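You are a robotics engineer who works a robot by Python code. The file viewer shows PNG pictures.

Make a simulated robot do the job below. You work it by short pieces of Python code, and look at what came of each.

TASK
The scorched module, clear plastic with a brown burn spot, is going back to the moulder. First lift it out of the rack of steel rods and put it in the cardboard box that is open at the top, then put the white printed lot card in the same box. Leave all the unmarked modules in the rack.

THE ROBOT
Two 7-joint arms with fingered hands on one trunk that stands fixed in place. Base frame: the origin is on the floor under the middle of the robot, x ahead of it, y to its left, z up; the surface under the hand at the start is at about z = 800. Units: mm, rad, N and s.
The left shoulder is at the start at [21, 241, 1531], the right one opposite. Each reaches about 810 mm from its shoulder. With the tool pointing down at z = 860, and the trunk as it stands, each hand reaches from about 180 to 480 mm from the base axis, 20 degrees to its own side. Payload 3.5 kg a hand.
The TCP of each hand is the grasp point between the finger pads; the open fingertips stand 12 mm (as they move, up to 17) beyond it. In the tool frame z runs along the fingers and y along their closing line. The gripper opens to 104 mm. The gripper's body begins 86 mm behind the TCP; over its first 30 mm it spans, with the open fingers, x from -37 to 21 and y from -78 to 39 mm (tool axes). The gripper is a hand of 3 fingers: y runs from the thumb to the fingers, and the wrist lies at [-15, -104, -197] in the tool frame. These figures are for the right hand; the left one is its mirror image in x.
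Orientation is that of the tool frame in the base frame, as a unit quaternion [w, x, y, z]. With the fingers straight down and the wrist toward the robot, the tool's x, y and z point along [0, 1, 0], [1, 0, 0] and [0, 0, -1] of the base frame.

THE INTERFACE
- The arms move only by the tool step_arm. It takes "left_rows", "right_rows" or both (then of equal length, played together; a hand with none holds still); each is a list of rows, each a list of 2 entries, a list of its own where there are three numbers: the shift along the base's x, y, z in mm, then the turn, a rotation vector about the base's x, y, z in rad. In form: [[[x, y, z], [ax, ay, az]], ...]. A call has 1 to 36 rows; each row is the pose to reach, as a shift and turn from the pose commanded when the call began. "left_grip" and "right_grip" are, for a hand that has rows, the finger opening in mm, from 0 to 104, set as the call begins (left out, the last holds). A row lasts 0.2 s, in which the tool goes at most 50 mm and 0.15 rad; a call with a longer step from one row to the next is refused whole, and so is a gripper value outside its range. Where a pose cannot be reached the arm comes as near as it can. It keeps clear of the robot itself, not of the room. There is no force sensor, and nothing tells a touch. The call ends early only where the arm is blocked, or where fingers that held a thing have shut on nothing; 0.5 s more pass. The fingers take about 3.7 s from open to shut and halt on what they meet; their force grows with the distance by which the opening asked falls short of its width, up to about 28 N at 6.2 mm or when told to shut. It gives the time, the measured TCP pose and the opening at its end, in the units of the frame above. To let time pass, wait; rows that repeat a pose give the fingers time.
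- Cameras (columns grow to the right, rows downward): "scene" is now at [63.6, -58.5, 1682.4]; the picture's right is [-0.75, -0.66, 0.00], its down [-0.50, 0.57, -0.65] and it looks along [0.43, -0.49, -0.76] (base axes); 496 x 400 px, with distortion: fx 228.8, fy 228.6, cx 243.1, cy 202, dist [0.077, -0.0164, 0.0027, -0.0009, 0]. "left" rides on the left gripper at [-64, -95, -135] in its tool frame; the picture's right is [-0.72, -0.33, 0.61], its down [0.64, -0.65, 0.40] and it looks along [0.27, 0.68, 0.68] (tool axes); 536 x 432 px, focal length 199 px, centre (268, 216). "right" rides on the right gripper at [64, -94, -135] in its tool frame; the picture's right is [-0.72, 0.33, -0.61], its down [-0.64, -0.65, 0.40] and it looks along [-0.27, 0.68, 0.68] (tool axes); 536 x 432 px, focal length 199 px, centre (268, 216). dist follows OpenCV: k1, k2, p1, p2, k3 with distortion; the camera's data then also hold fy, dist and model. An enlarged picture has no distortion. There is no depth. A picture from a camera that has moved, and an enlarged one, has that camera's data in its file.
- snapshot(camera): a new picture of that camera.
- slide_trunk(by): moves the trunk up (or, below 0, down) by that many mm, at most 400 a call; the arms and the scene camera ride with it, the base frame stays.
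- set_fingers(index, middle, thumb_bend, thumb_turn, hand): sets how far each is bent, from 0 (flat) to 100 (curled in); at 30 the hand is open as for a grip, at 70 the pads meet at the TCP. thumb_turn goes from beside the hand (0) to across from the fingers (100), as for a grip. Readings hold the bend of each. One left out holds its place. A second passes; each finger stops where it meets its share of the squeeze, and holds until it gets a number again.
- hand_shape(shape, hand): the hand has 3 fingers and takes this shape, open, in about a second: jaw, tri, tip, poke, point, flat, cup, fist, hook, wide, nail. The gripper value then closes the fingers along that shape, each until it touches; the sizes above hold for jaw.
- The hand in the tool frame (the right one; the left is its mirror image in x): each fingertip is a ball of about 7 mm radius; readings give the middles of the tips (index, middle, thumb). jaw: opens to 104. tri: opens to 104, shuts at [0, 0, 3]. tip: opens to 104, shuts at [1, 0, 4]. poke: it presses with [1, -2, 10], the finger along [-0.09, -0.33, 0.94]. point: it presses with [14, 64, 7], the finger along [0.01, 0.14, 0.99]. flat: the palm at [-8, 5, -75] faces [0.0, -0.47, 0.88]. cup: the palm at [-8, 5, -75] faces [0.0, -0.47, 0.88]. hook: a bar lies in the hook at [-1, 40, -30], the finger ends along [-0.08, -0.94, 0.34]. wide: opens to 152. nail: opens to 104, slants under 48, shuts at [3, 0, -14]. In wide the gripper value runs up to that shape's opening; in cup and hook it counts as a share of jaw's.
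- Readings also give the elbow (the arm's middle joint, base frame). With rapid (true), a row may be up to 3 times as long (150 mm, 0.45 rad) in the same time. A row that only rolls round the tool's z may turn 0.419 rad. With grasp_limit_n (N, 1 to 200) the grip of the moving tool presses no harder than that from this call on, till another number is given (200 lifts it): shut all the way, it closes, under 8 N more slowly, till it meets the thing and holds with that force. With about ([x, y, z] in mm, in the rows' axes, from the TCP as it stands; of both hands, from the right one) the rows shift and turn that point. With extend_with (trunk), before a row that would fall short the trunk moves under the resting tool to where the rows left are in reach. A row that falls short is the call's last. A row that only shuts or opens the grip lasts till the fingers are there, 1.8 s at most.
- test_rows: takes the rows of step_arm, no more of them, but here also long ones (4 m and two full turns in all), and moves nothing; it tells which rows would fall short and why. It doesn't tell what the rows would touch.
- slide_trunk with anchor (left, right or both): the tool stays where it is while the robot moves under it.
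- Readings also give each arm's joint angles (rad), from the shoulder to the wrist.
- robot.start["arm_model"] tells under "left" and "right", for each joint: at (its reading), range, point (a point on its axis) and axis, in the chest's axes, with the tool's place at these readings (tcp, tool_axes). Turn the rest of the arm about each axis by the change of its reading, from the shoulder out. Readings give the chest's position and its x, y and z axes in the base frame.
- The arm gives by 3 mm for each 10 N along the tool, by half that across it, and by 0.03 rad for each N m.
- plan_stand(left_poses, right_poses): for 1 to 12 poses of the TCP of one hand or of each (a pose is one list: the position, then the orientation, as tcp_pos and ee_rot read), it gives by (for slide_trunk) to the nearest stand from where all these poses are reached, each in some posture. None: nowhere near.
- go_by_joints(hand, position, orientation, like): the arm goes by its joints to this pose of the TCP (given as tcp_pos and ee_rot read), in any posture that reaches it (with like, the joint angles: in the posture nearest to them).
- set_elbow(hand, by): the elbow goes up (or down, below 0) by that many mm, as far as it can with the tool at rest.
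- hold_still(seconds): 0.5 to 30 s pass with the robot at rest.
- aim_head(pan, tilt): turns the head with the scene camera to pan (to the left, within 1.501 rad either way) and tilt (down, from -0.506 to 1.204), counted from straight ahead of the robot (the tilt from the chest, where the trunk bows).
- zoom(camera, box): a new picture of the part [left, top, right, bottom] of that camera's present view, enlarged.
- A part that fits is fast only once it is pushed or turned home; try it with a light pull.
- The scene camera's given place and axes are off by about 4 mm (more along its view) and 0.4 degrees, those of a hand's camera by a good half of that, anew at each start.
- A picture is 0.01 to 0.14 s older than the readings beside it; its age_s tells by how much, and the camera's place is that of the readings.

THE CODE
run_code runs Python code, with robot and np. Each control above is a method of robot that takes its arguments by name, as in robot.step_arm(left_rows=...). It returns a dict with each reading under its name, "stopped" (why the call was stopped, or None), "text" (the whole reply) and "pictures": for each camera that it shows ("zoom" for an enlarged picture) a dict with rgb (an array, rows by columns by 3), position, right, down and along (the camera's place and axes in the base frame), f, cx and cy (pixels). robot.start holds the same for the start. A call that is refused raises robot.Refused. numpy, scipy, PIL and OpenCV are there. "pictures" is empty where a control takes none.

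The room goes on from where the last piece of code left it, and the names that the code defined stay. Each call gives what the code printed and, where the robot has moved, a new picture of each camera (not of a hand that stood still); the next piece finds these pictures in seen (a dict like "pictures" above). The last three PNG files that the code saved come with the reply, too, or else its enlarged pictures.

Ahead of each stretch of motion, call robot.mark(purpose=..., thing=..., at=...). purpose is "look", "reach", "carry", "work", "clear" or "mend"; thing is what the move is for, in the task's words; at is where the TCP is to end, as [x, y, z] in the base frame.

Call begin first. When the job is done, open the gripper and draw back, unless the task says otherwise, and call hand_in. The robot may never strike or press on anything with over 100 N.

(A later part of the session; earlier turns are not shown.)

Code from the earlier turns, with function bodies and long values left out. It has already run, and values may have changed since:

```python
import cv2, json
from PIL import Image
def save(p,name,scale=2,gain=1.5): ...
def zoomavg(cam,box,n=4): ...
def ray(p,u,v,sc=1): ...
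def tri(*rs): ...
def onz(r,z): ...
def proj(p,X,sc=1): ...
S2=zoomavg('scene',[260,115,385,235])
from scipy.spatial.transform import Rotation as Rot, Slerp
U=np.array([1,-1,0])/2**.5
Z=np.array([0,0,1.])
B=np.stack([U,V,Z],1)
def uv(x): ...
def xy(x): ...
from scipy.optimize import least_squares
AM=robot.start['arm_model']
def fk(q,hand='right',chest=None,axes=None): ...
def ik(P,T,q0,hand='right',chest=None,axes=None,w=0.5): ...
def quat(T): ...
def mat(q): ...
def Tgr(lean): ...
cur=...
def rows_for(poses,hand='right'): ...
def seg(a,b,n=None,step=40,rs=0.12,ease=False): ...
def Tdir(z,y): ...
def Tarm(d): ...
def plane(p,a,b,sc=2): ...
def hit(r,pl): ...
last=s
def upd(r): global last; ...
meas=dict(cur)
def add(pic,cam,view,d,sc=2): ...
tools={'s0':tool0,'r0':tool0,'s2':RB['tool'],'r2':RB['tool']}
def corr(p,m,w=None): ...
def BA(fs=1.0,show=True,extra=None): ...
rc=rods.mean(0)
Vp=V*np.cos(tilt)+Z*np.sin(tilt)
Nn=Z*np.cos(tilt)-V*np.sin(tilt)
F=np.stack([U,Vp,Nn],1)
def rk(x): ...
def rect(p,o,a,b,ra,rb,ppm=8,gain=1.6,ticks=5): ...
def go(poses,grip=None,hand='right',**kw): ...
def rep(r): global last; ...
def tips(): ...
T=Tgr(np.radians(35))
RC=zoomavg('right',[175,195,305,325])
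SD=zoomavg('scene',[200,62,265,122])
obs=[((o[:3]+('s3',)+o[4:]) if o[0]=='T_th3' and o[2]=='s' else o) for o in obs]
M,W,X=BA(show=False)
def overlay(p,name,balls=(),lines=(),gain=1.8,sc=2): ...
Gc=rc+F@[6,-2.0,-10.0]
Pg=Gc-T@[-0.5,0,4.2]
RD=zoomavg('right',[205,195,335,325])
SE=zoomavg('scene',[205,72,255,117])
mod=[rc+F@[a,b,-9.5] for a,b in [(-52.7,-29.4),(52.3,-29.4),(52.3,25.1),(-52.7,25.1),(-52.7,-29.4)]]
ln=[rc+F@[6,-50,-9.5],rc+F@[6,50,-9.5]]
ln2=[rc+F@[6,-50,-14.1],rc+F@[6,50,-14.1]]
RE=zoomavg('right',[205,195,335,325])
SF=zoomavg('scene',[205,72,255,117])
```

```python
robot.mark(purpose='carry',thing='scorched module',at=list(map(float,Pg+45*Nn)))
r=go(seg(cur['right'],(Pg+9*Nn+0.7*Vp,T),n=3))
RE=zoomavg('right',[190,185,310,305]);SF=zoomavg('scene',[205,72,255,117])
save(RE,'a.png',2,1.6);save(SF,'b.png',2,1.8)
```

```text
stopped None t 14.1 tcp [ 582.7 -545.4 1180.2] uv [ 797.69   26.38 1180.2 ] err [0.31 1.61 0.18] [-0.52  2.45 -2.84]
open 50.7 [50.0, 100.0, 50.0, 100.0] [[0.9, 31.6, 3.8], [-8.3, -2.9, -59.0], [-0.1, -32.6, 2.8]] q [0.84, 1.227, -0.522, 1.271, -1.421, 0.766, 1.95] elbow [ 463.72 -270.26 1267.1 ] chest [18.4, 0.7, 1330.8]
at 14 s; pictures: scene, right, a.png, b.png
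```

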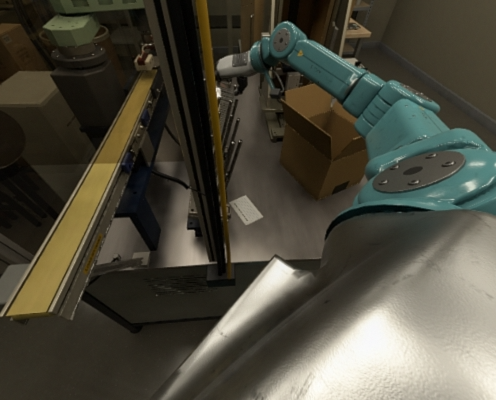

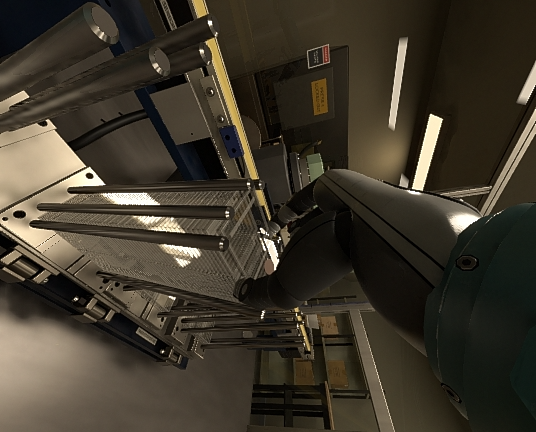

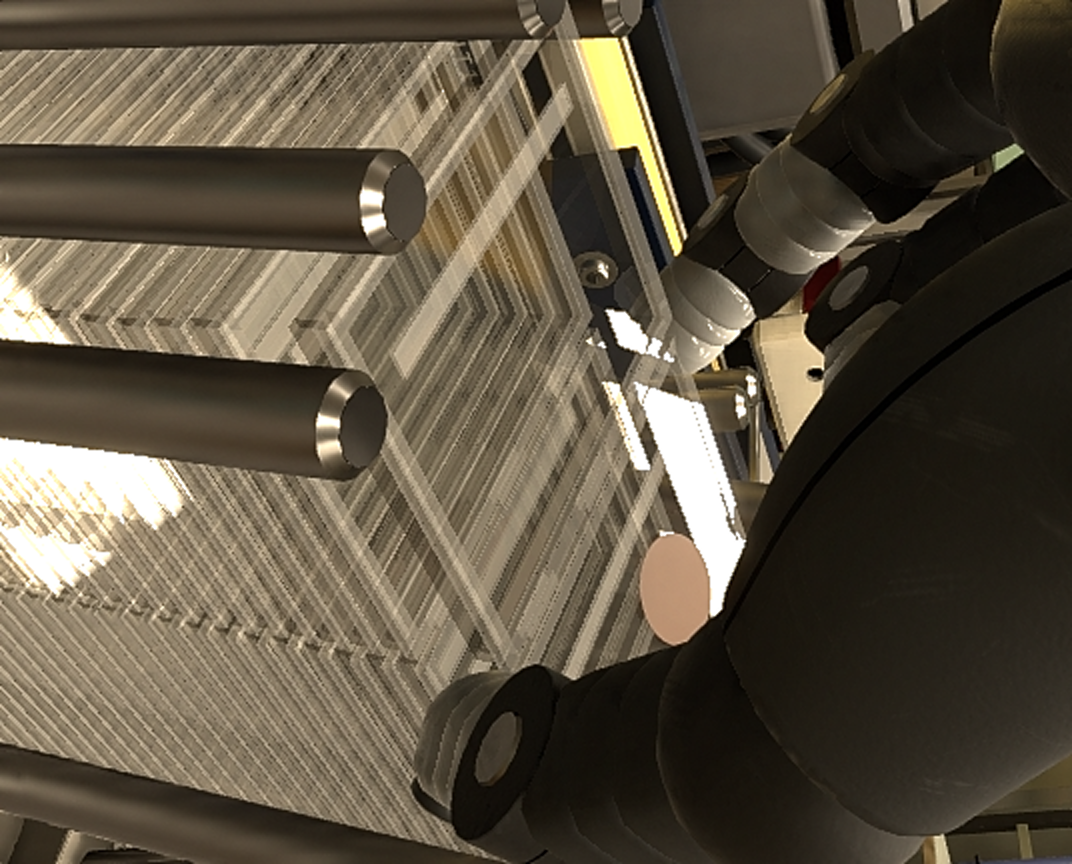

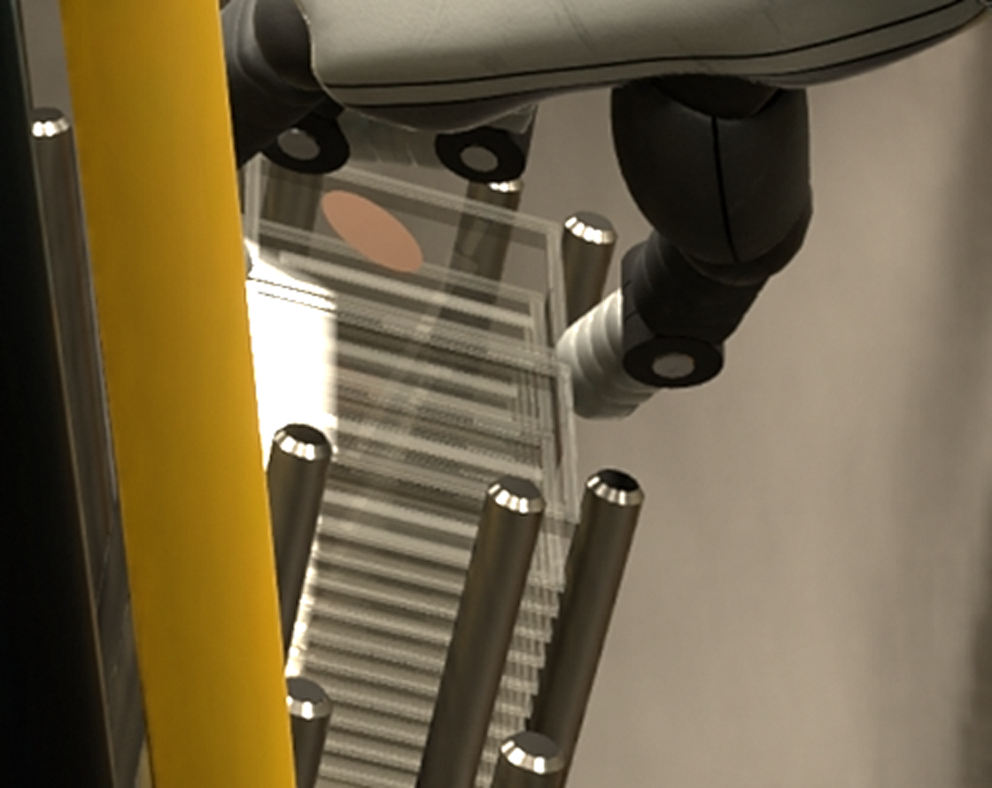

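```python
SG=zoomavg('scene',[275,75,405,205]);save(SG,'a.png',2,1.8)
SH=zoomavg('scene',[210,10,360,110]);save(SH,'b.png',2,1.6);SH['r']=last
save(S2,'c.png',2,1.5)
```

```text
at 14 s; pictures: a.png, b.png, c.png
```

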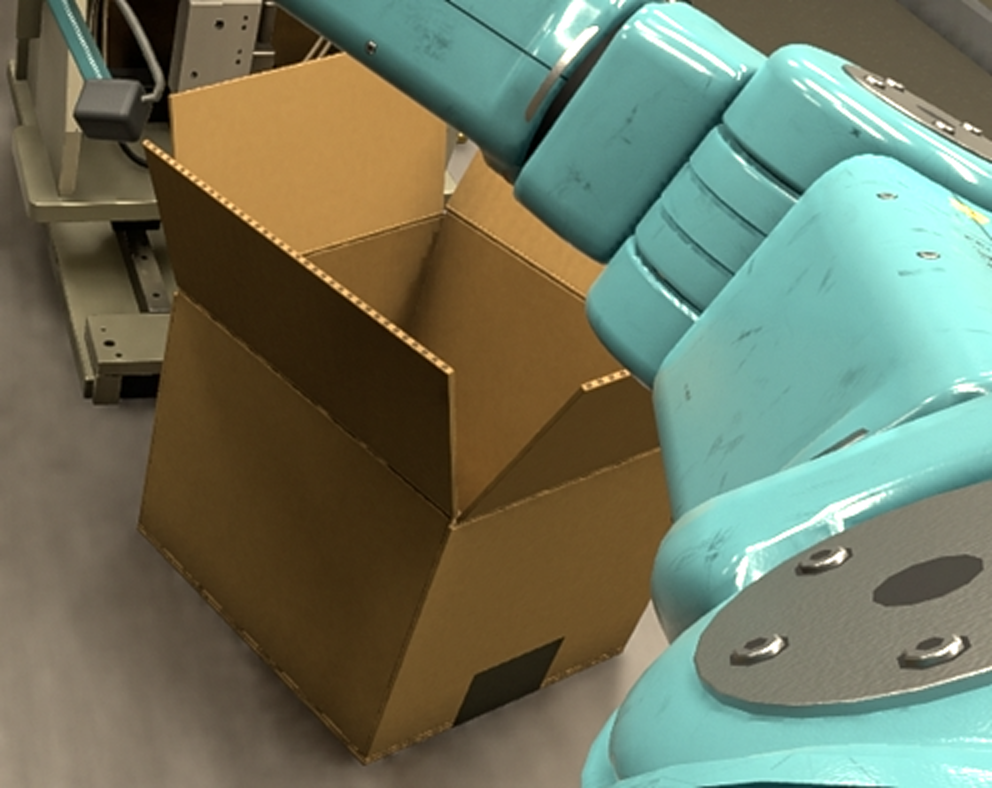

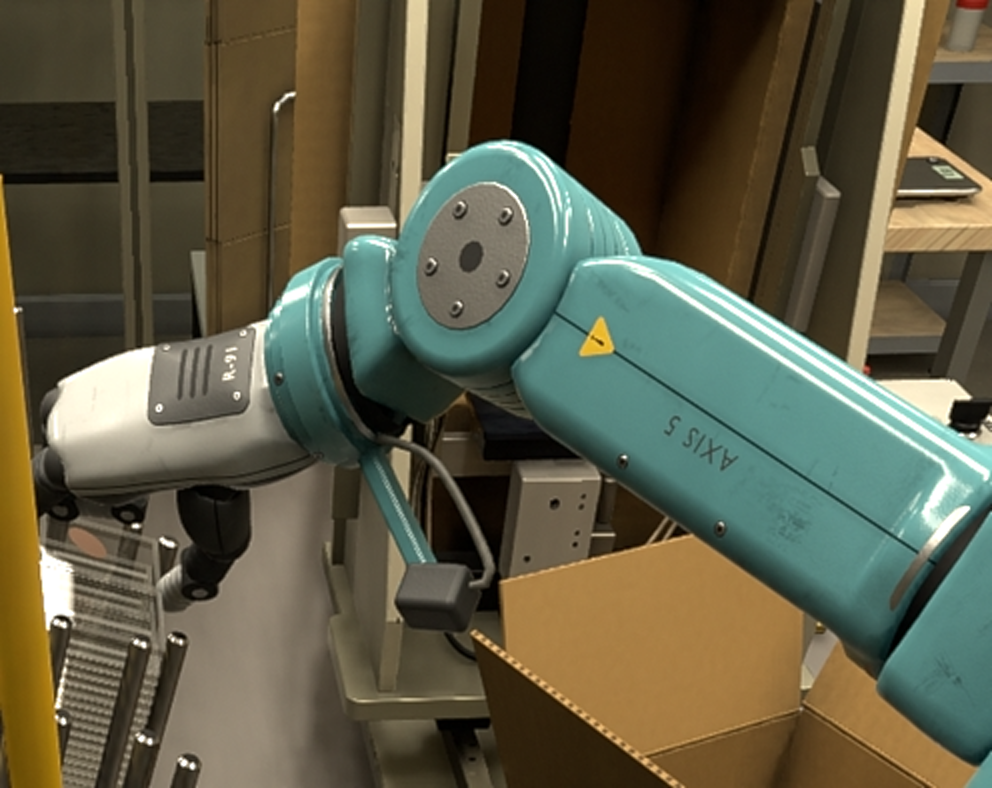

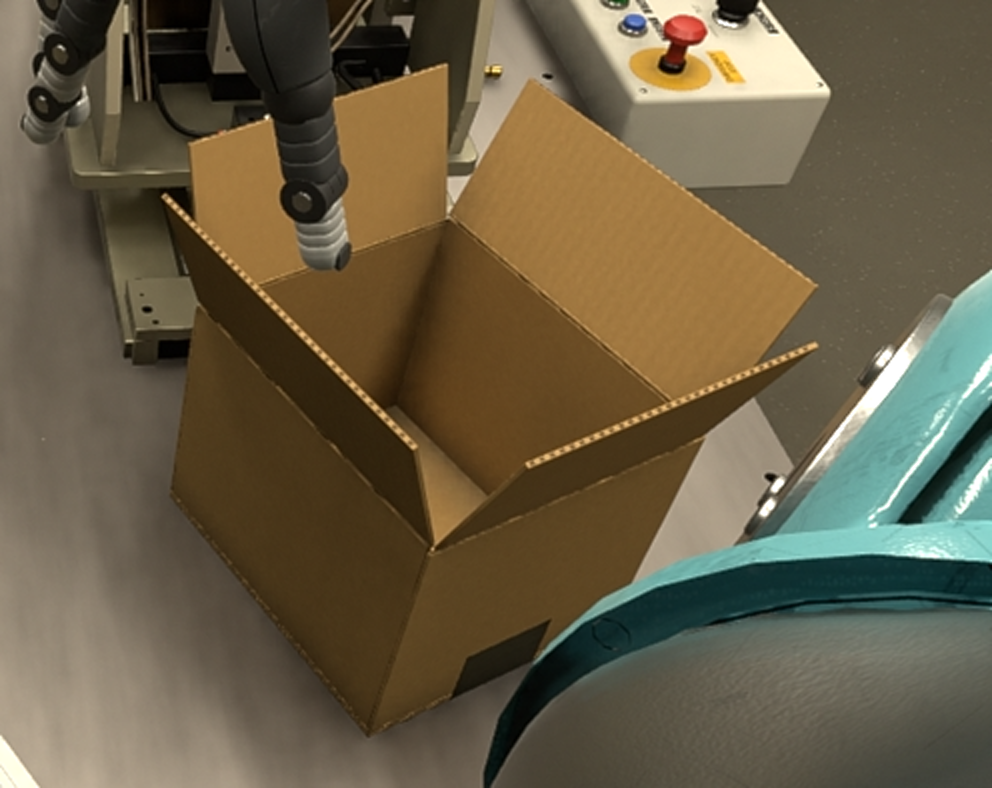

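```python
add(SG,'s','s3',dict(bot=(365,762),rimA=(455,525),rimC=(446,209),fl4=(452,372),fl5=(584,386),botB=(137,527),rimB=(176,292),ab2=(146,141),bc1=(171,96)))
add(S2,'s','s0',dict(botB=(171,495),rimB=(198,305),ab2=(164,195),bc1=(191,143)))
M,W,X=BA(show=False);print(M)
for k in 'bot botB botC rimA rimB rimC fl4 ab2 fl5 bc1 fl1 fl2 c0 c1 c2 c3'.split(): print(k,uv(X[k]))
S2c=corr(S2,M['s'],W['s0']);SGc=corr(SG,M['s'],W['s3'])
print('botD',uv(onz(ray(SGc,622,657,2),798)),'rimD',uv(onz(ray(S2c,703,438,2),998)))
for n,px in dict(ad2=(816,345),cd1=(532,80),cd2=(817,286),bc1=(191,143),bc2=(447,65)).items(): print('flap',n,uv(onz(ray(S2c,*px,2),1100)))
# arm sizes: overlay joint points
rr=SH['r'];p_,t_,pts=fk(rr['right_joint angles'],chest=rr['chest position'],axes=rr['chest axes'])
SHc=corr(SH,M['s']);print(p_-rr['right_tcp_pos'])
for i in (3,4,5,6):
    d=(pts[i]-SHc['position'])@SHc['along'];print(i,proj(SHc,pts[i],2),'mm/px',d/SHc['f']/2)
print((pts-p_)@t_)
```

```text
{'s': array([ 3.6 ,  2.12, -1.76,  1.63,  1.47, -1.44, -0.39]), 'r': array([-0.85, -1.08, -1.18, -0.98, -4.18, -3.11, -0.05])}
bot [ 669.38 -308.96  799.79]
botB [ 907.71 -201.3   800.36]
botC [ 992.28 -404.08  808.3 ]
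rimA [ 671.55 -309.75  993.31]
rimB [ 912.62 -203.53  990.63]
rimC [ 996.13 -405.06  996.81]
fl4 [ 655.15 -271.76 1100.01]
ab2 [ 891.13 -166.22 1100.42]
fl5 [ 636.23 -327.53 1102.73]
bc1 [ 950.35 -192.11 1098.96]
fl1 [1050.85 -395.56 1089.57]
fl2 [1032.57 -453.87 1087.26]
c0 [680.58  34.02 801.03]
c1 [714.9  -33.34 801.75]
c2 [602.32 -91.47 801.88]
c3 [568.01 -24.49 801.1 ]
botD [ 755.27 -511.42  798.  ] rimD [ 752.97 -506.72  998.  ]
flap ad2 [ 724.88 -525.46 1100.  ]
flap cd1 [1011.26 -443.31 1100.  ]
flap cd2 [ 777.54 -548.61 1100.  ]
flap bc1 [ 948.6  -192.32 1100.  ]
flap bc2 [1033.86 -388.62 1100.  ]
[ 0.36 -0.   -0.16]
3 [[1201.47  757.25]] mm/px 0.26701708504267074
4 [[969.13 580.01]] mm/px 0.2981473429064862
5 [[517.86 279.42]] mm/px 0.3374097619028223
6 [[379.04 340.38]] mm/px 0.35930361192464766
[[ 429.44  -75.74 -517.51]
 [ 382.86 -121.09 -501.29]
 [ 325.39 -170.05 -451.47]
 [ 177.51 -260.37 -327.42]
 [ 106.75 -225.4  -277.01]
 [ -15.14 -104.51 -197.32]
 [ -15.12  -71.4  -153.37]]
at 14 s; pictures: none, as the robot has not moved
```

```python
from scipy.optimize import minimize
bA,bB,bC,bD=[xy([*p,0]) for p in [(670,-309),(909,-202),(995,-404),(755,-510)]]
def quad(p0,p1,p3):
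    a=p1-p0;la=np.linalg.norm(a);a=a/la;b=p3-p0;b=b-a*(a@b);lb=np.linalg.norm(b);b=b/lb
    return (p0,a,la,b,lb)
Q={}
for n,(p,q) in dict(AB=(bA,bB),BC=(bB,bC),CD=(bC,bD),DA=(bD,bA)).items(): Q['w'+n]=quad(p+800*Z,q+800*Z,p+996*Z)
Q['fAB']=quad(bA+996*Z,bB+996*Z,xy([655,-272,1102]));Q['fBC']=quad(bB+996*Z,bC+996*Z,xy([950,-192,1102]))
Q['fCD']=quad(bC+996*Z,bD+996*Z,xy([1011,-443,1102]));Q['fAD']=quad(bA+996*Z,bD+996*Z,xy([636,-327,1104]))
def dq(P,q):
    p0,a,la,b,lb=q;d=P-p0
    return np.linalg.norm(d-np.clip(d@a,0,la)[:,None]*a-np.clip(d@b,0,lb)[:,None]*b,axis=1)
def dseg(P,a,b):
    t=np.clip((P-a)@(b-a)/((b-a)@(b-a)),0,1);return np.linalg.norm(P-a-t[:,None]*(b-a),axis=1)
def chest_at(d):
    k=(d/200)**2;pt=0.0036+0.0458*k
    return np.array([1.3+17*k,0.5,1531-d]),np.array([[np.cos(pt),0,-np.sin(pt)],[0,1,0],[np.sin(pt),0,np.cos(pt)]])
def lin(a,b,r0,r1,n): return [np.r_[np.array(a)*(1-t)+np.array(b)*t,r0*(1-t)+r1*t] for t in np.linspace(0,1,n)]
def handS(op=70):
    y=op/2+7
    return np.array(lin([-15,-104,-197],[-15,-58,-135],52,42,3)+lin([-8,-35,-110],[-4,35,-70],36,28,4)+lin([0,45,-55],[0,y,3],18,10,4)+lin([0,-25,-85],[0,-y-8,-18],22,12,4)+[[0,-y,3,10]]+lin([15,-70,-140],[70,-104,-145],12,12,4)+[[68,-103,-144,28]])
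def body(q,ch,HS):
    p,t,pts=fk(q,chest=ch[0],axes=ch[1])
    S=lin(pts[1],pts[3],65,60,5)+lin(pts[3],pts[4],60,52,3)+lin(pts[4],pts[5],47,42,6)
    H=np.c_[HS[:,:3]@t.T+p,HS[:,3]]
    return np.r_[np.array(S),H],p,t
def clr_box(S): return np.array([dq(S[:,:3],q)-S[:,3] for q in Q.values()])
# module in the tool frame
modT=np.array([T.T@(F@[a-5,b,-3])+[0,0,4] for a in(-52,0,52) for b in(-27,27)])
HSm=np.r_[handS(75),np.c_[modT,np.full(6,3)]]
rg=np.array(AM['right']['range']);bnd=[(a+0.1,b-0.1) for a,b in rg];bnd[3]=(0.62,2.3)
La=(bB-bA)/np.linalg.norm(bB-bA);Wa=np.cross(Z,La);bc=(bA+bB+bC+bD)/4
sols={}
for d in (200,300,400):
    ch=chest_at(d)
    for yaw in (0,50,90):
        yv=Rot.from_rotvec(Z*np.radians(yaw)).apply(U)
        qs,e=ik(xy([800,-350,1050]),Tdir(-Z+0.2*U,yv),np.array([0.8,1.4,-0.8,0.9,-1.0,0.7,1.5]),chest=ch[0],axes=ch[1])
        def ob(q):
            S,p,t=body(q,ch,HSm);return (0.5*S[-6:,2].min()+0.5*S[-6:,2].mean())/100+0.02*np.sum((q-qs)**2)
        def cn(q):
            S,p,t=body(q,ch,HSm);return (clr_box(S).min(0)-20)/100
        r_=minimize(ob,qs,bounds=bnd,constraints=dict(type='ineq',fun=cn),method='SLSQP',options=dict(maxiter=80))
        S,p,t=body(r_.x,ch,HSm);sols[d,yaw]=(r_.x,p,t)
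        print(d,yaw,r_.x,'tcp',uv(p).round(),'low',S[-6:,2].min().round(),'clr',clr_box(S).min().round(),'y',uv(t[:,1]),'z',uv(t[:,2]),'in box',((p-bc)@La).round(),((p-bc)@Wa).round())
```

```text
200 0 [-1.05  1.91 -0.3   0.87  0.11  0.42  2.9 ] tcp [ 759. -340.  978.] low 936.0 clr 20.0 y [ 0.94 -0.28 -0.18] z [-0.13  0.18 -0.98] in box -61.0 45.0
200 50 [-0.07  0.29 -1.16  0.62 -0.6  -0.2   1.4 ] tcp [ 187. -140.  537.] low 495.0 clr 375.0 y [ 0.36  0.82 -0.45] z [-0.2  -0.4  -0.89] in box -501.0 461.0
200 90 [-0.05  0.31 -1.26  0.62 -0.54 -0.14  0.95] tcp [ 186. -147.  537.] low 495.0 clr 370.0 y [-0.07  0.9  -0.44] z [ 0.03 -0.44 -0.9 ] in box -504.0 455.0
300 0 [-1.05  1.97 -0.51  0.62  0.37  0.81  2.9 ] tcp [ 768. -352.  933.] low 888.0 clr 20.0 y [ 0.9  -0.31 -0.31] z [-0.25  0.22 -0.94] in box -57.0 31.0
300 50 [ 0.04  0.32 -1.36  0.62 -0.82 -0.16  1.5 ] tcp [ 203. -130.  437.] low 394.0 clr 372.0 y [ 0.09  0.9  -0.42] z [-0.07 -0.42 -0.91] in box -481.0 464.0
300 90 [ 1.01  1.54 -1.26  0.62 -1.16  0.91  2.9 ] tcp [ 778. -367.  946.] low 907.0 clr 20.0 y [ 0.98  0.03 -0.19] z [-0.19  0.02 -0.98] in box -54.0 12.0
400 0 [-0.86  2.12 -1.1   0.64  0.76  1.05  2.9 ] tcp [ 772. -360.  914.] low 871.0 clr 20.0 y [ 0.84 -0.41 -0.36] z [-0.3   0.21 -0.93] in box -56.0 21.0
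400 50 [-0.08  0.17 -0.52  0.62 -0.48 -0.22  1.45] tcp [229. -99. 335.] low 292.0 clr 388.0 y [ 0.83  0.31 -0.47] z [-0.45 -0.13 -0.88] in box -445.0 481.0
400 90 [-0.28  1.85 -0.06  0.62 -0.34  1.65  1.12] tcp [ 736. -224.  981.] low 952.0 clr -26.0 y [-0.26  0.96  0.02] z [ 0.12  0.05 -0.99] in box -34.0 160.0
at 14 s; pictures: none, as the robot has not moved
```

```python
bnd=[(a+0.12,b-0.12) for a,b in rg];bnd[3]=(0.55,2.3);bnd[1]=(0.3,1.5);bnd[0]=(0,2.7)
def optbox(d,yaw,HS,nobj,cl=20,yfix=None):
    ch=chest_at(d)
    yv=Rot.from_rotvec(Z*np.radians(yaw)).apply(U)
    qs,e=ik(xy([790,-360,1000]),Tdir(-Z,yv),np.array([1.3,1.3,-1.3,0.7,-1.0,0.9,2.0]),chest=ch[0],axes=ch[1],w=30)
    def ob(q):
        S,p,t=body(q,ch,HS);return (0.5*S[-nobj:,2].min()+0.5*S[-nobj:,2].mean())/100+0.01*np.sum((q-qs)**2)
    def cn(q):
        S,p,t=body(q,ch,HS);return np.r_[(clr_box(S).min(0)-cl),110-abs((p-bc)@La),90-abs((p-bc)@Wa)]/100
    r_=minimize(ob,qs,bounds=bnd,constraints=dict(type='ineq',fun=cn),method='SLSQP',options=dict(maxiter=120))
    S,p,t=body(r_.x,ch,HS);pts=fk(r_.x,chest=ch[0],axes=ch[1])[2]
    print(d,yaw,r_.x,'tcp',uv(p).round(),'low',S[-nobj:,2].min().round(),'clr',clr_box(S).min().round(),'y',uv(t[:,1]),'z',uv(t[:,2]),'elb',uv(pts[3]).round(),'wr',uv(pts[5]).round(),np.where(clr_box(S).min(0)<cl+1)[0])
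    return r_.x,p,t
for d in (200,300,350,400,500):
    for yaw in (0,30): sols[d,yaw]=optbox(d,yaw,HSm,6,17)
```

```text
200 0 [ 1.42  1.35 -2.45  0.55 -0.31  0.67  2.88] tcp [ 761. -342.  963.] low 919.0 clr 17.0 y [ 0.97 -0.13 -0.23] z [-0.2   0.17 -0.97] elb [ 458. -292. 1292.] wr [ 698. -376. 1175.] [15 28 34 35]
200 30 [ 0.14  0.79  1.65  1.03 -1.75  1.35 -1.54] tcp [ 752. -416. 1221.] low 1195.0 clr 27.0 y [ 0.63  0.13 -0.76] z [0.64 0.47 0.61] elb [ 373. -298. 1138.] wr [ 553. -509. 1177.] []
300 0 [ 1.54  1.49 -1.94  0.55 -0.96  0.94  2.88] tcp [ 769. -358.  934.] low 893.0 clr 17.0 y [ 0.97  0.   -0.25] z [-0.25  0.07 -0.97] elb [ 457. -304. 1212.] wr [ 717. -387. 1150.] [12 14 28 34]
300 30 [ 1.54  1.49 -1.94  0.55 -0.96  0.94  2.88] tcp [ 769. -357.  934.] low 893.0 clr 17.0 y [ 0.97  0.   -0.25] z [-0.25  0.07 -0.96] elb [ 457. -304. 1212.] wr [ 717. -387. 1150.] [12 14 28 34]
350 0 [ 1.19  1.5  -1.18  0.88 -1.28  0.92  2.88] tcp [ 814. -220.  927.] low 889.0 clr -30.0 y [ 0.93  0.35 -0.08] z [-0.11  0.06 -0.99] elb [ 466. -296. 1164.] wr [ 744. -283. 1130.] [ 9 10 11 12 13 14 15 16 17 18 19 20 21 22 23 24 25 26 27 28 29 30 31 34 39 40]
350 30 [ 2.08  1.04  2.39  0.68 -2.74 -0.98  0.88] tcp [ 767. -340.  892.] low 847.0 clr 17.0 y [ 0.17 -0.86 -0.47] z [-0.    0.48 -0.88] elb [ 507. -214. 1208.] wr [ 735. -347. 1113.] [10 11 16 39]
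400 0 [ 1.07  1.5  -0.91  0.93 -1.37  1.13  2.88] tcp [ 793. -196.  887.] low 845.0 clr -38.0 y [ 0.88  0.43 -0.21] z [-0.24  0.02 -0.97] elb [ 476. -287. 1113.] wr [ 754. -259. 1099.] [ 9 10 11 12 13 14 15 16 17 18 19 20 39 40]
400 30 [ 1.3   1.5  -0.98  0.68 -1.17  1.22  2.32] tcp [ 814. -232.  942.] low 905.0 clr -26.0 y [0.75 0.66 0.02] z [-0.04  0.07 -1.  ] elb [ 478. -285. 1122.] wr [ 754. -327. 1136.] [ 9 10 11 16 17 18 19 20 21 22 23 24 25 26 27 28 29 31 32 33 34 37 40]
500 0 [ 0.62  0.89 -1.9   0.55 -2.47  0.22  1.29] tcp [ 695. -319.  401.] low 346.0 clr 139.0 y [-0.42 -0.66 -0.63] z [ 0.81  0.05 -0.59] elb [ 455. -192.  823.] wr [ 573. -250.  576.] []
500 30 [ 0.39  0.88 -1.26  0.55 -0.77 -0.28  1.2 ] tcp [ 695. -319.  402.] low 368.0 clr 155.0 y [ 0.37  0.7  -0.61] z [ 0.53 -0.7  -0.48] elb [ 433. -211.  814.] wr [ 563. -253.  570.] []
at 14 s; pictures: none, as the robot has not moved
```

```python
from scipy.interpolate import PchipInterpolator
def flow(keys,step=36,rs=0.11,ramp=0.6):
    P=np.array([k[0] for k in keys]);R0=keys[0][1]
    rv=np.array([Rot.from_matrix(k[1]@R0.T).as_rotvec() for k in keys])
    d=[max(np.linalg.norm(P[i+1]-P[i])/step,Rot.from_matrix(keys[i+1][1]@keys[i][1].T).magnitude()/rs) for i in range(len(keys)-1)]
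    tt=np.r_[0,np.cumsum(d)];f=PchipInterpolator(tt,np.c_[P@B,rv])
    n=int(np.ceil(tt[-1]+1.6));w=np.ones(n);w[0]=w[-1]=0.4
    if n>3:w[1]=w[-2]=0.8
    ts=np.cumsum(w)/w.sum()*tt[-1]
    return [(xy(x[:3]),Rot.from_rotvec(x[3:]).as_matrix()@R0) for x in f(ts)]
def chn(): return np.array(last['chest position']),np.array(last['chest axes'])
rodtops=[rc+F@[a+du,b,1.5] for du in (0,-197) for a,b in [(-48.3,33),(-59.3,16.5),(-59.3,-17.5),(-48.3,-34),(48,33),(59,16.5),(59,-17.5),(48,-34)]]
def clr_rods(S): return np.array([dseg(S[:,:3],t,t-300*Nn)-4-S[:,3] for t in rodtops])
def clr_post(S): return np.array([dseg(S[:,:3],xy([a,b,700]),xy([a,b,1900]))-r_-S[:,3] for a,b,r_ in [(452,90,22),(412,58,30),(405,30,12)]])
def sim(ps,HS,ch=None,every=1):
    q=np.array(last['right_joint angles']);ch=ch or chn()
    for i,(P,Tt) in enumerate(ps):
        q,e=ik(P,Tt,q,chest=ch[0],axes=ch[1]);S,_,_=body(q,ch,HS)
        if i%every==0 or i==len(ps)-1: print(i,uv(P).round(),q,'e%.1f box %.0f rods %.0f post %.0f low %.0f'%(e,clr_box(S).min(),clr_rods(S).min(),clr_post(S).min(),(S[:,2]-S[:,3]).min()),'elb',uv(S[4,:3]).round())
    return q
Tb=Tdir(xy([-0.19,0.05,-0.98]),xy([0.95,0.25,-0.2]))
ps=seg(cur['right'],(Pg+30*Nn,T),n=2)
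ps+=flow([ps[-1],(Pg+58*Nn,T),(xy([768,-345,1190]),Tb),(xy([768,-352,1060]),Tb)])
print(len(ps),robot.test_rows(right_rows=rows_for(ps))['text'])
q=sim(ps,HSm)
```

```text
22 every row is in reach
right fingertips at the last pose, as now bent (base frame): [[321.0, -807.0, 1051.0], [293.0, -808.0, 1118.0], [266.0, -775.0, 1063.0]]
0 [ 799.   22. 1190.] [ 0.86  1.24 -0.52  1.27 -1.42  0.79  1.95] e0.0 box 157 rods 1 post 173 low 1165 elb [ 464. -271. 1270.]
1 [ 799.   18. 1200.] [ 0.88  1.25 -0.51  1.27 -1.42  0.81  1.96] e0.0 box 162 rods 9 post 173 low 1175 elb [ 465. -272. 1274.]
2 [ 799.   15. 1217.] [ 0.92  1.25 -0.51  1.27 -1.43  0.86  1.97] e0.0 box 169 rods 27 post 173 low 1192 elb [ 466. -272. 1279.]
3 [ 799.    5. 1227.] [ 0.93  1.27 -0.5   1.27 -1.41  0.88  1.97] e0.0 box 175 rods 38 post 174 low 1202 elb [ 464. -277. 1284.]
4 [ 798.  -13. 1227.] [ 0.89  1.32 -0.49  1.28 -1.38  0.87  1.99] e0.0 box 167 rods 45 post 177 low 1202 elb [ 459. -289. 1290.]
5 [ 796.  -37. 1226.] [ 0.84  1.39 -0.49  1.3  -1.34  0.85  2.05] e0.0 box 152 rods 48 post 182 low 1201 elb [ 451. -304. 1301.]
6 [ 794.  -65. 1225.] [ 0.8   1.47 -0.51  1.31 -1.3   0.83  2.14] e0.0 box 131 rods 58 post 186 low 1200 elb [ 442. -320. 1315.]
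7 [ 791.  -97. 1224.] [ 0.76  1.56 -0.54  1.32 -1.26  0.81  2.25] e0.0 box 110 rods 74 post 190 low 1197 elb [ 432. -334. 1332.]
8 [ 788. -130. 1222.] [ 0.74  1.63 -0.57  1.31 -1.23  0.82  2.36] e0.0 box 94 rods 96 post 193 low 1192 elb [ 422. -344. 1347.]
9 [ 785. -165. 1220.] [ 0.72  1.68 -0.59  1.27 -1.21  0.85  2.47] e0.0 box 85 rods 123 post 193 low 1187 elb [ 415. -351. 1359.]
10 [ 782. -199. 1218.] [ 0.7   1.72 -0.59  1.22 -1.21  0.91  2.57] e0.0 box 87 rods 151 post 193 low 1183 elb [ 411. -354. 1367.]
11 [ 779. -233. 1215.] [ 0.67  1.73 -0.56  1.13 -1.23  0.99  2.66] e0.0 box 93 rods 179 post 193 low 1179 elb [ 410. -354. 1369.]
12 [ 776. -264. 1211.] [ 0.64  1.71 -0.5   1.03 -1.28  1.09  2.73] e0.0 box 103 rods 208 post 193 low 1175 elb [ 413. -351. 1367.]
13 [ 773. -291. 1207.] [ 0.61  1.65 -0.35  0.91 -1.41  1.22  2.78] e0.0 box 109 rods 234 post 193 low 1168 elb [ 421. -344. 1355.]
14 [ 771. -314. 1203.] [ 0.87  1.52 -0.31  0.77 -1.72  1.41  2.78] e0.0 box 114 rods 256 post 189 low 1162 elb [ 435. -329. 1333.]
15 [ 769. -332. 1198.] [ 1.11  1.44 -0.35  0.63 -1.93  1.49  2.74] e0.0 box 102 rods 274 post 184 low 1155 elb [ 447. -313. 1329.]
16 [ 768. -343. 1193.] [ 1.26  1.4  -0.38  0.53 -2.06  1.51  2.7 ] e0.0 box 94 rods 279 post 181 low 1149 elb [ 453. -304. 1333.]
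17 [ 768. -346. 1184.] [ 1.23  1.4  -0.38  0.51 -2.04  1.49  2.69] e0.0 box 87 rods 278 post 181 low 1140 elb [ 453. -304. 1331.]
18 [ 768. -349. 1155.] [ 0.97  1.44 -0.34  0.53 -1.84  1.4   2.7 ] e0.0 box 75 rods 282 post 184 low 1111 elb [ 447. -313. 1321.]
19 [ 768. -351. 1113.] [ 0.69  1.44 -0.3   0.54 -1.64  1.27  2.69] e0.0 box 59 rods 283 post 186 low 1070 elb [ 443. -318. 1309.]
20 [ 768. -352. 1077.] [ 0.6   1.4  -0.28  0.5  -1.58  1.2   2.65] e0.0 box 47 rods 276 post 185 low 1033 elb [ 444. -314. 1295.]
21 [ 768. -352. 1060.] [ 0.6   1.37 -0.28  0.46 -1.58  1.17  2.61] e0.0 box 41 rods 270 post 183 low 1016 elb [ 446. -309. 1287.]
at 14 s; pictures: scene
```

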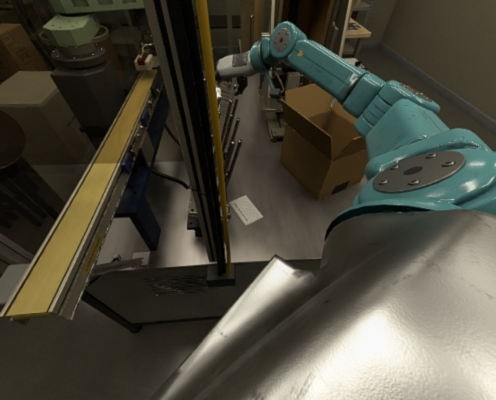

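```python
ps=seg(cur['right'],(Pg+30*Nn,T),n=2)
ps+=flow([ps[-1],(Pg+58*Nn,T),(xy([764,-335,1190]),Tb),(xy([764,-348,1085]),Tb)])
robot.mark(purpose='carry',thing='scorched module',at=list(map(float,xy([770,-356,955]))))
r=go(ps)
S,_,_=body(np.array(last['right_joint angles']),chn(),HSm);print(clr_box(S).min(0).round())
SI=zoomavg('scene',[275,50,405,180]);save(SI,'a.png',2,1.8)
```

```text
Traceback (most recent call last):
  File "code33", line 4, in <module>
    r=go(ps)
  File "code23", line 5, in go
    r=robot.step_arm(**a,**kw);cur[hand]=poses[-1];rep(r);return r
Refused: row 10 steps farther than a row can; nothing moved
at 14 s; pictures: scene
```

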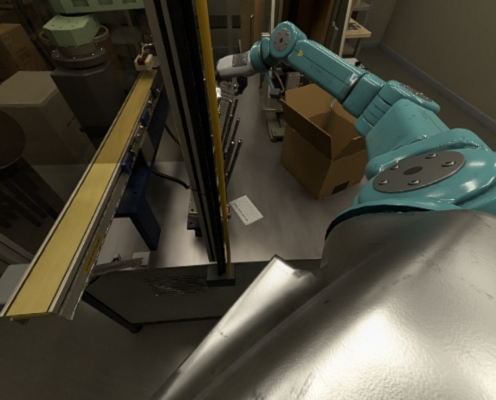

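```python
def flow(keys,step=40,rs=0.125):
    P=np.array([k[0] for k in keys]);R0=keys[0][1]
    rv=np.array([Rot.from_matrix(k[1]@R0.T).as_rotvec() for k in keys])
    d=[max(np.linalg.norm(P[i+1]-P[i])/step,Rot.from_matrix(keys[i+1][1]@keys[i][1].T).magnitude()/rs) for i in range(len(keys)-1)]
    tt=np.r_[0,np.cumsum(d)];f=PchipInterpolator(tt,np.c_[P@B,rv])
    td=np.linspace(0,tt[-1],600);xs=f(td);Rs=Rot.from_rotvec(xs[:,3:])
    dl=np.maximum(np.linalg.norm(np.diff(xs[:,:3],axis=0),axis=1)/step,(Rs[1:]*Rs[:-1].inv()).magnitude()/rs)
    L=np.r_[0,np.cumsum(dl)]
    n=int(np.ceil(L[-1]+1.6));w=np.ones(n);w[0]=w[-1]=0.4
    if n>3:w[1]=w[-2]=0.8
    ts=np.interp(np.cumsum(w)/w.sum()*L[-1],L,td)
    return [(xy(x[:3]),Rot.from_rotvec(x[3:]).as_matrix()@R0) for x in f(ts)]
ps=seg(cur['right'],(Pg+30*Nn,T),n=2)
ps+=flow([ps[-1],(Pg+58*Nn,T),(xy([764,-335,1190]),Tb),(xy([764,-348,1085]),Tb)])
robot.mark(purpose='carry',thing='scorched module',at=list(map(float,xy([770,-356,955]))))
r=go(ps)
S,_,_=body(np.array(last['right_joint angles']),chn(),HSm);print(clr_box(S).min(0).round())
SI=zoomavg('scene',[275,50,405,180]);save(SI,'a.png',2,1.8)
```

```text
stopped stopped in row 5 (right hand): the held thing left the tool; the commanded pose is now the measured one t 15.3 tcp [ 554.1 -573.7 1226.9] uv [ 797.48  -13.86 1226.9 ] err [259.94 212.6  141.9 ] [-672.44 -538.02 1154.85]
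open 37.9 [56.0, 96.0, 55.0, 100.0] [[0.3, 24.5, 4.7], [-8.9, -3.3, -51.9], [-0.3, -25.7, 2.9]] q [0.894, 1.323, -0.496, 1.281, -1.389, 0.869, 2.007] elbow [ 457.29 -290.97 1288.9 ] chest [16.7, -1.7, 1330.8]
[459. 389. 322. 257. 198. 198. 184. 179. 184. 187. 194. 207. 220. 234. 224. 218. 215. 218. 229. 241. 255. 265. 257. 250. 243. 222. 204. 187. 169. 166. 234. 225. 215. 205. 190. 208. 256. 188. 235.
 169. 217.]
at 15 s; pictures: scene, right, a.png
```

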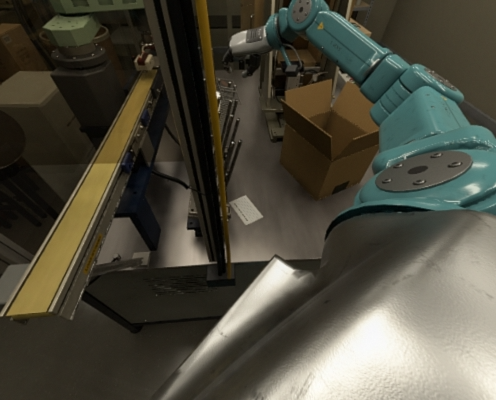

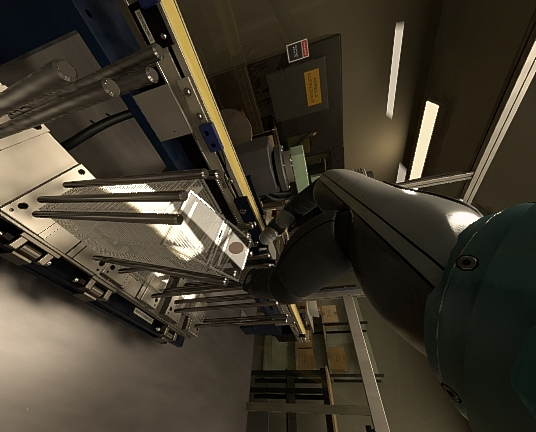

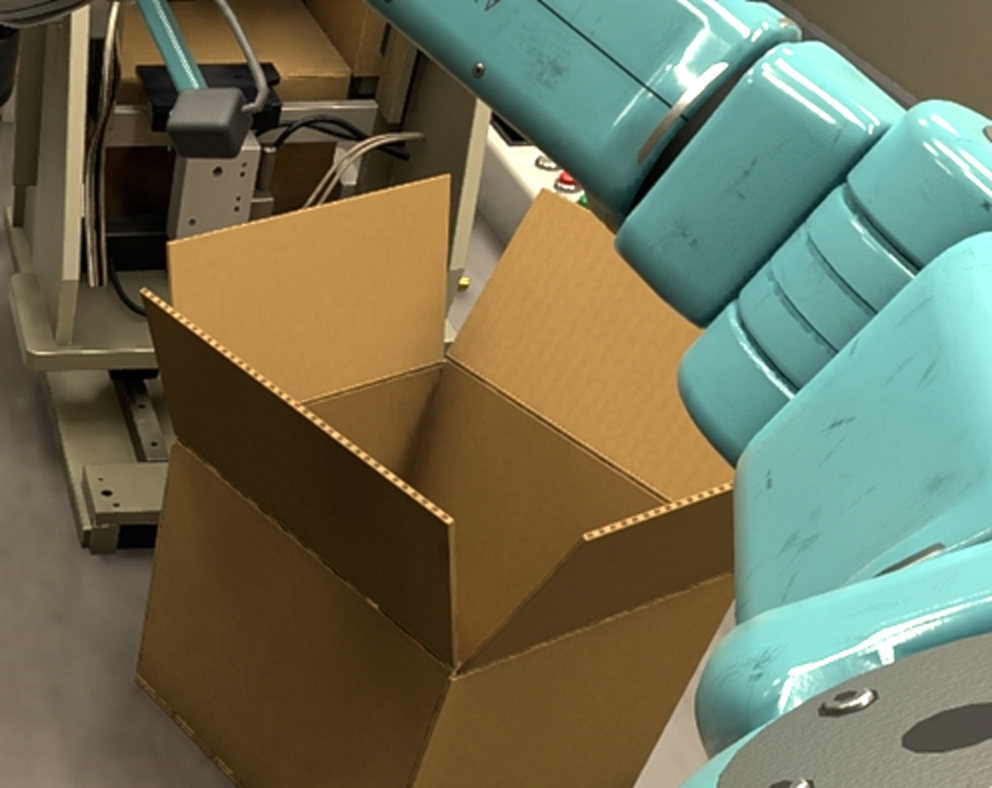

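```python
cur['right']=meas['right']
def go(poses,grip=None,hand='right',**kw):
    a={hand+'_rows':rows_for(poses,hand)}
    if grip is not None:a[hand+'_grip']=grip
    r=robot.step_arm(**a,**kw);cur[hand]=poses[-1];rep(r)
    if r['stopped']: cur[hand]=meas[hand]
    return r
RF=zoomavg('right',[150,160,280,300]);RF['tool']=meas['right'];SJ=zoomavg('scene',[205,68,255,118])
save(RF,'a.png',2,1.3);overlay(corr(SJ,M['s']),'b.png',[],[mod]);overlay(corr(RF,M['r']),'c.png',tips(),[mod],1.3)
```

```text
at 15 s; pictures: a.png, b.png, c.png
```

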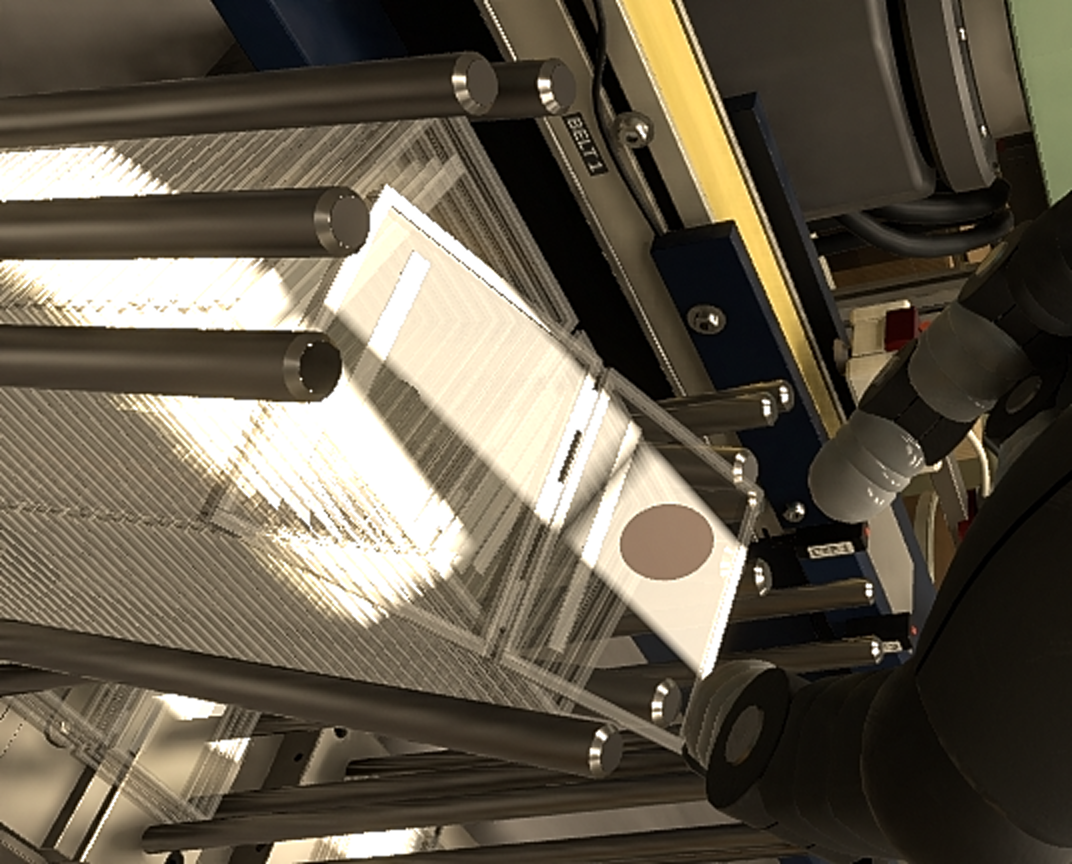

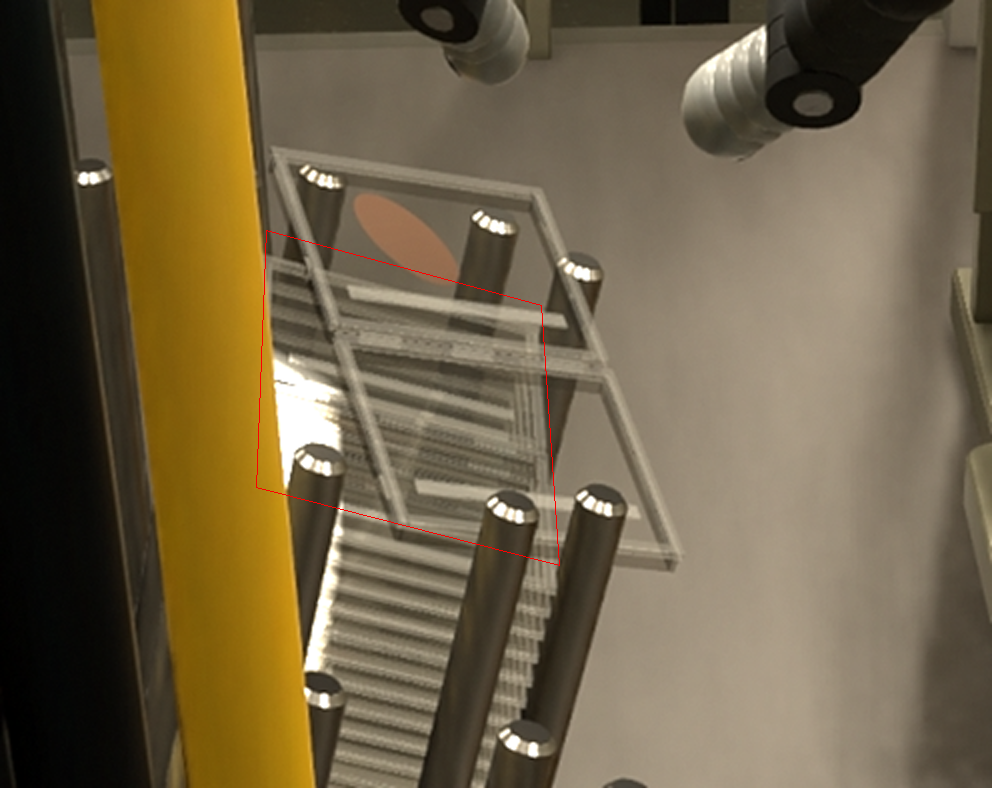

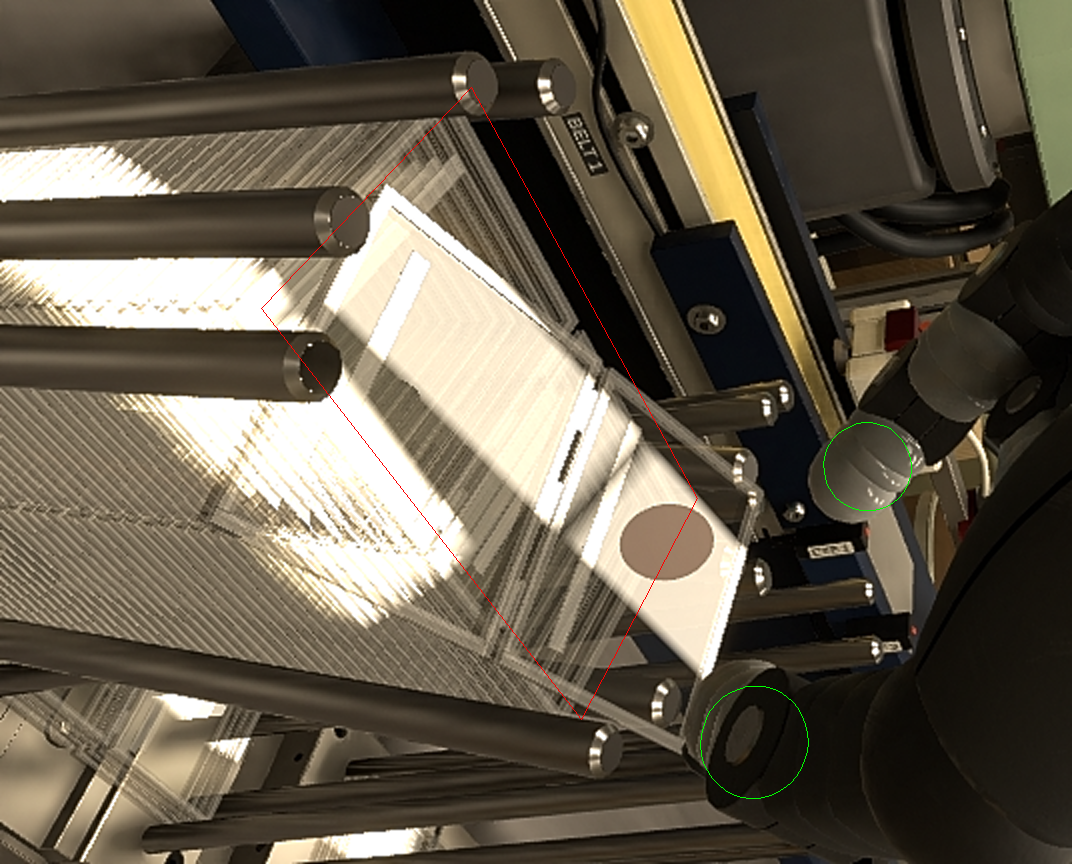

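```python
add(RF,'r','r4',dict(N1=(562,86),N2=(481,85),N3=(349,220),N4=(321,367),F1=(747,468),F3=(670,702),F4=(610,751)))
add(SJ,'s','s4',dict(F2=(322,170),F3=(495,217),F4=(581,262),N2=(321,454),N3=(513,501),N4=(602,494),M2=(319,683),M3=(526,731)))
M,W,X=BA(show=False);print(M,W['r4'],W['s4'])
for k in 'N1 N4 F1 F4 cFL cFR'.split(): print(k,rk(X[k]))
RFc=corr(RF,M['r'],W['r4']);SJc=corr(SJ,M['s'],W['s4'])
ms=dict(FL=(270,146),FR=(540,188),NR=(683,554),NL=(398,528),mL=(332,328),mR=(611,367),spot=(407,238))
mr=dict(FL=(764,494),NL=(388,184),NR=(216,519),mL=(604,363),mR=(498,650),spot=(667,542))
for k in mr: x,e=tri(ray(SJc,*ms[k],2),ray(RFc,*mr[k],2));print(k,rk(x),e)
def mpts(l,w): return dict(FL=(l,w,0),FR=(l,-w,0),NR=(-l,-w,0),NL=(-l,w,0),mL=(0,w,0),mR=(0,-w,0),spot=(29.3,5.7,0))
def fm(x):
    Rm=F@Rot.from_rotvec(x[3:6]).as_matrix();c=rc+F@x[:3];mp=mpts(x[6],x[7])
    return np.r_[np.ravel([proj(SJc,c+Rm@mp[k],2)[0]-ms[k] for k in ms]),np.ravel([proj(RFc,c+Rm@mp[k],2)[0]-mr[k] for k in mr])]
r_=least_squares(fm,[0,-10,0,0,0,0,52.5,27.3]);x=r_.x;print(x,r_.fun)
Rm=F@Rot.from_rotvec(x[3:6]).as_matrix();mc=rc+F@x[:3];ml,mw=x[6:8]
print(F.T@Rm)
for a in (-10,0,10,20):
    print(a,'index',rk(mc+Rm@[a,mw+7,-3]),'thumb',rk(mc+Rm@[a,-mw-7,-3]))
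RG=zoomavg('right',[160,215,230,290]);
mo=[[mc+Rm@[a*ml,b*mw,dz] for a,b in [(-1,-1),(1,-1),(1,1),(-1,1),(-1,-1)]] for dz in (0,-4.5)]
save(RG,'a.png',2,1.3);overlay(corr(RG,M['r'],W['r4']),'b.png',[],mo,1.3);overlay(SJc,'c.png',tips(),mo)
```

```text
{'s': array([ 3.49,  2.  , -1.91,  1.59,  1.84, -1.23, -0.4 ]), 'r': array([-0.7 , -1.17, -1.23, -1.23, -4.11, -3.44, -0.04])} [-0.28 -0.66  0.36  1.3  -0.19 -0.2 ] [-0.04  0.12  0.   -0.33 -0.15  0.  ]
N1 [-48.09  32.47   1.96]
N4 [-48.22 -34.16   2.39]
F1 [47.76 32.62  1.64]
F4 [ 49.03 -34.54   1.57]
cFL [52.06 24.77 -9.29]
cFR [ 53.01 -30.19  -8.88]
FL [50.13 27.47  6.59] [0.23, 0.23]
NL [-52.65   0.06  -9.9 ] [0.71, 0.71]
NR [-38.06 -52.9   -8.9 ] [0.19, 0.19]
mL [-2.08 13.59 -1.38] [0.06, 0.06]
mR [ 10.8  -39.04   0.04] [0.5, 0.5]
spot [32.69  0.47  3.57] [0.12, 0.12]
[  5.32 -12.67  -0.97   0.01  -0.16   0.26  53.12  27.26] [ 0.84 -0.55  0.67 -2.05 -1.86 -0.26 -1.25 -5.39 -0.37 -0.46 -2.44 -3.29  0.57  3.15 -1.48 -3.1  -3.61  1.93 -1.72 -2.31  1.27  1.08 -1.64  5.16 -1.34 -2.65]
[[ 0.95 -0.26 -0.16]
 [ 0.26  0.97 -0.03]
 [ 0.16 -0.02  0.99]]
-10 index [-12.59  17.92  -6.02] thumb [  5.09 -48.26  -4.99]
0 index [-3.06 20.5  -4.44] thumb [ 14.63 -45.69  -3.41]
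10 index [ 6.48 23.07 -2.87] thumb [ 24.16 -43.11  -1.84]
20 index [16.01 25.64 -1.29] thumb [ 33.7  -40.54  -0.26]
at 15 s; pictures: a.png, b.png, c.png
```

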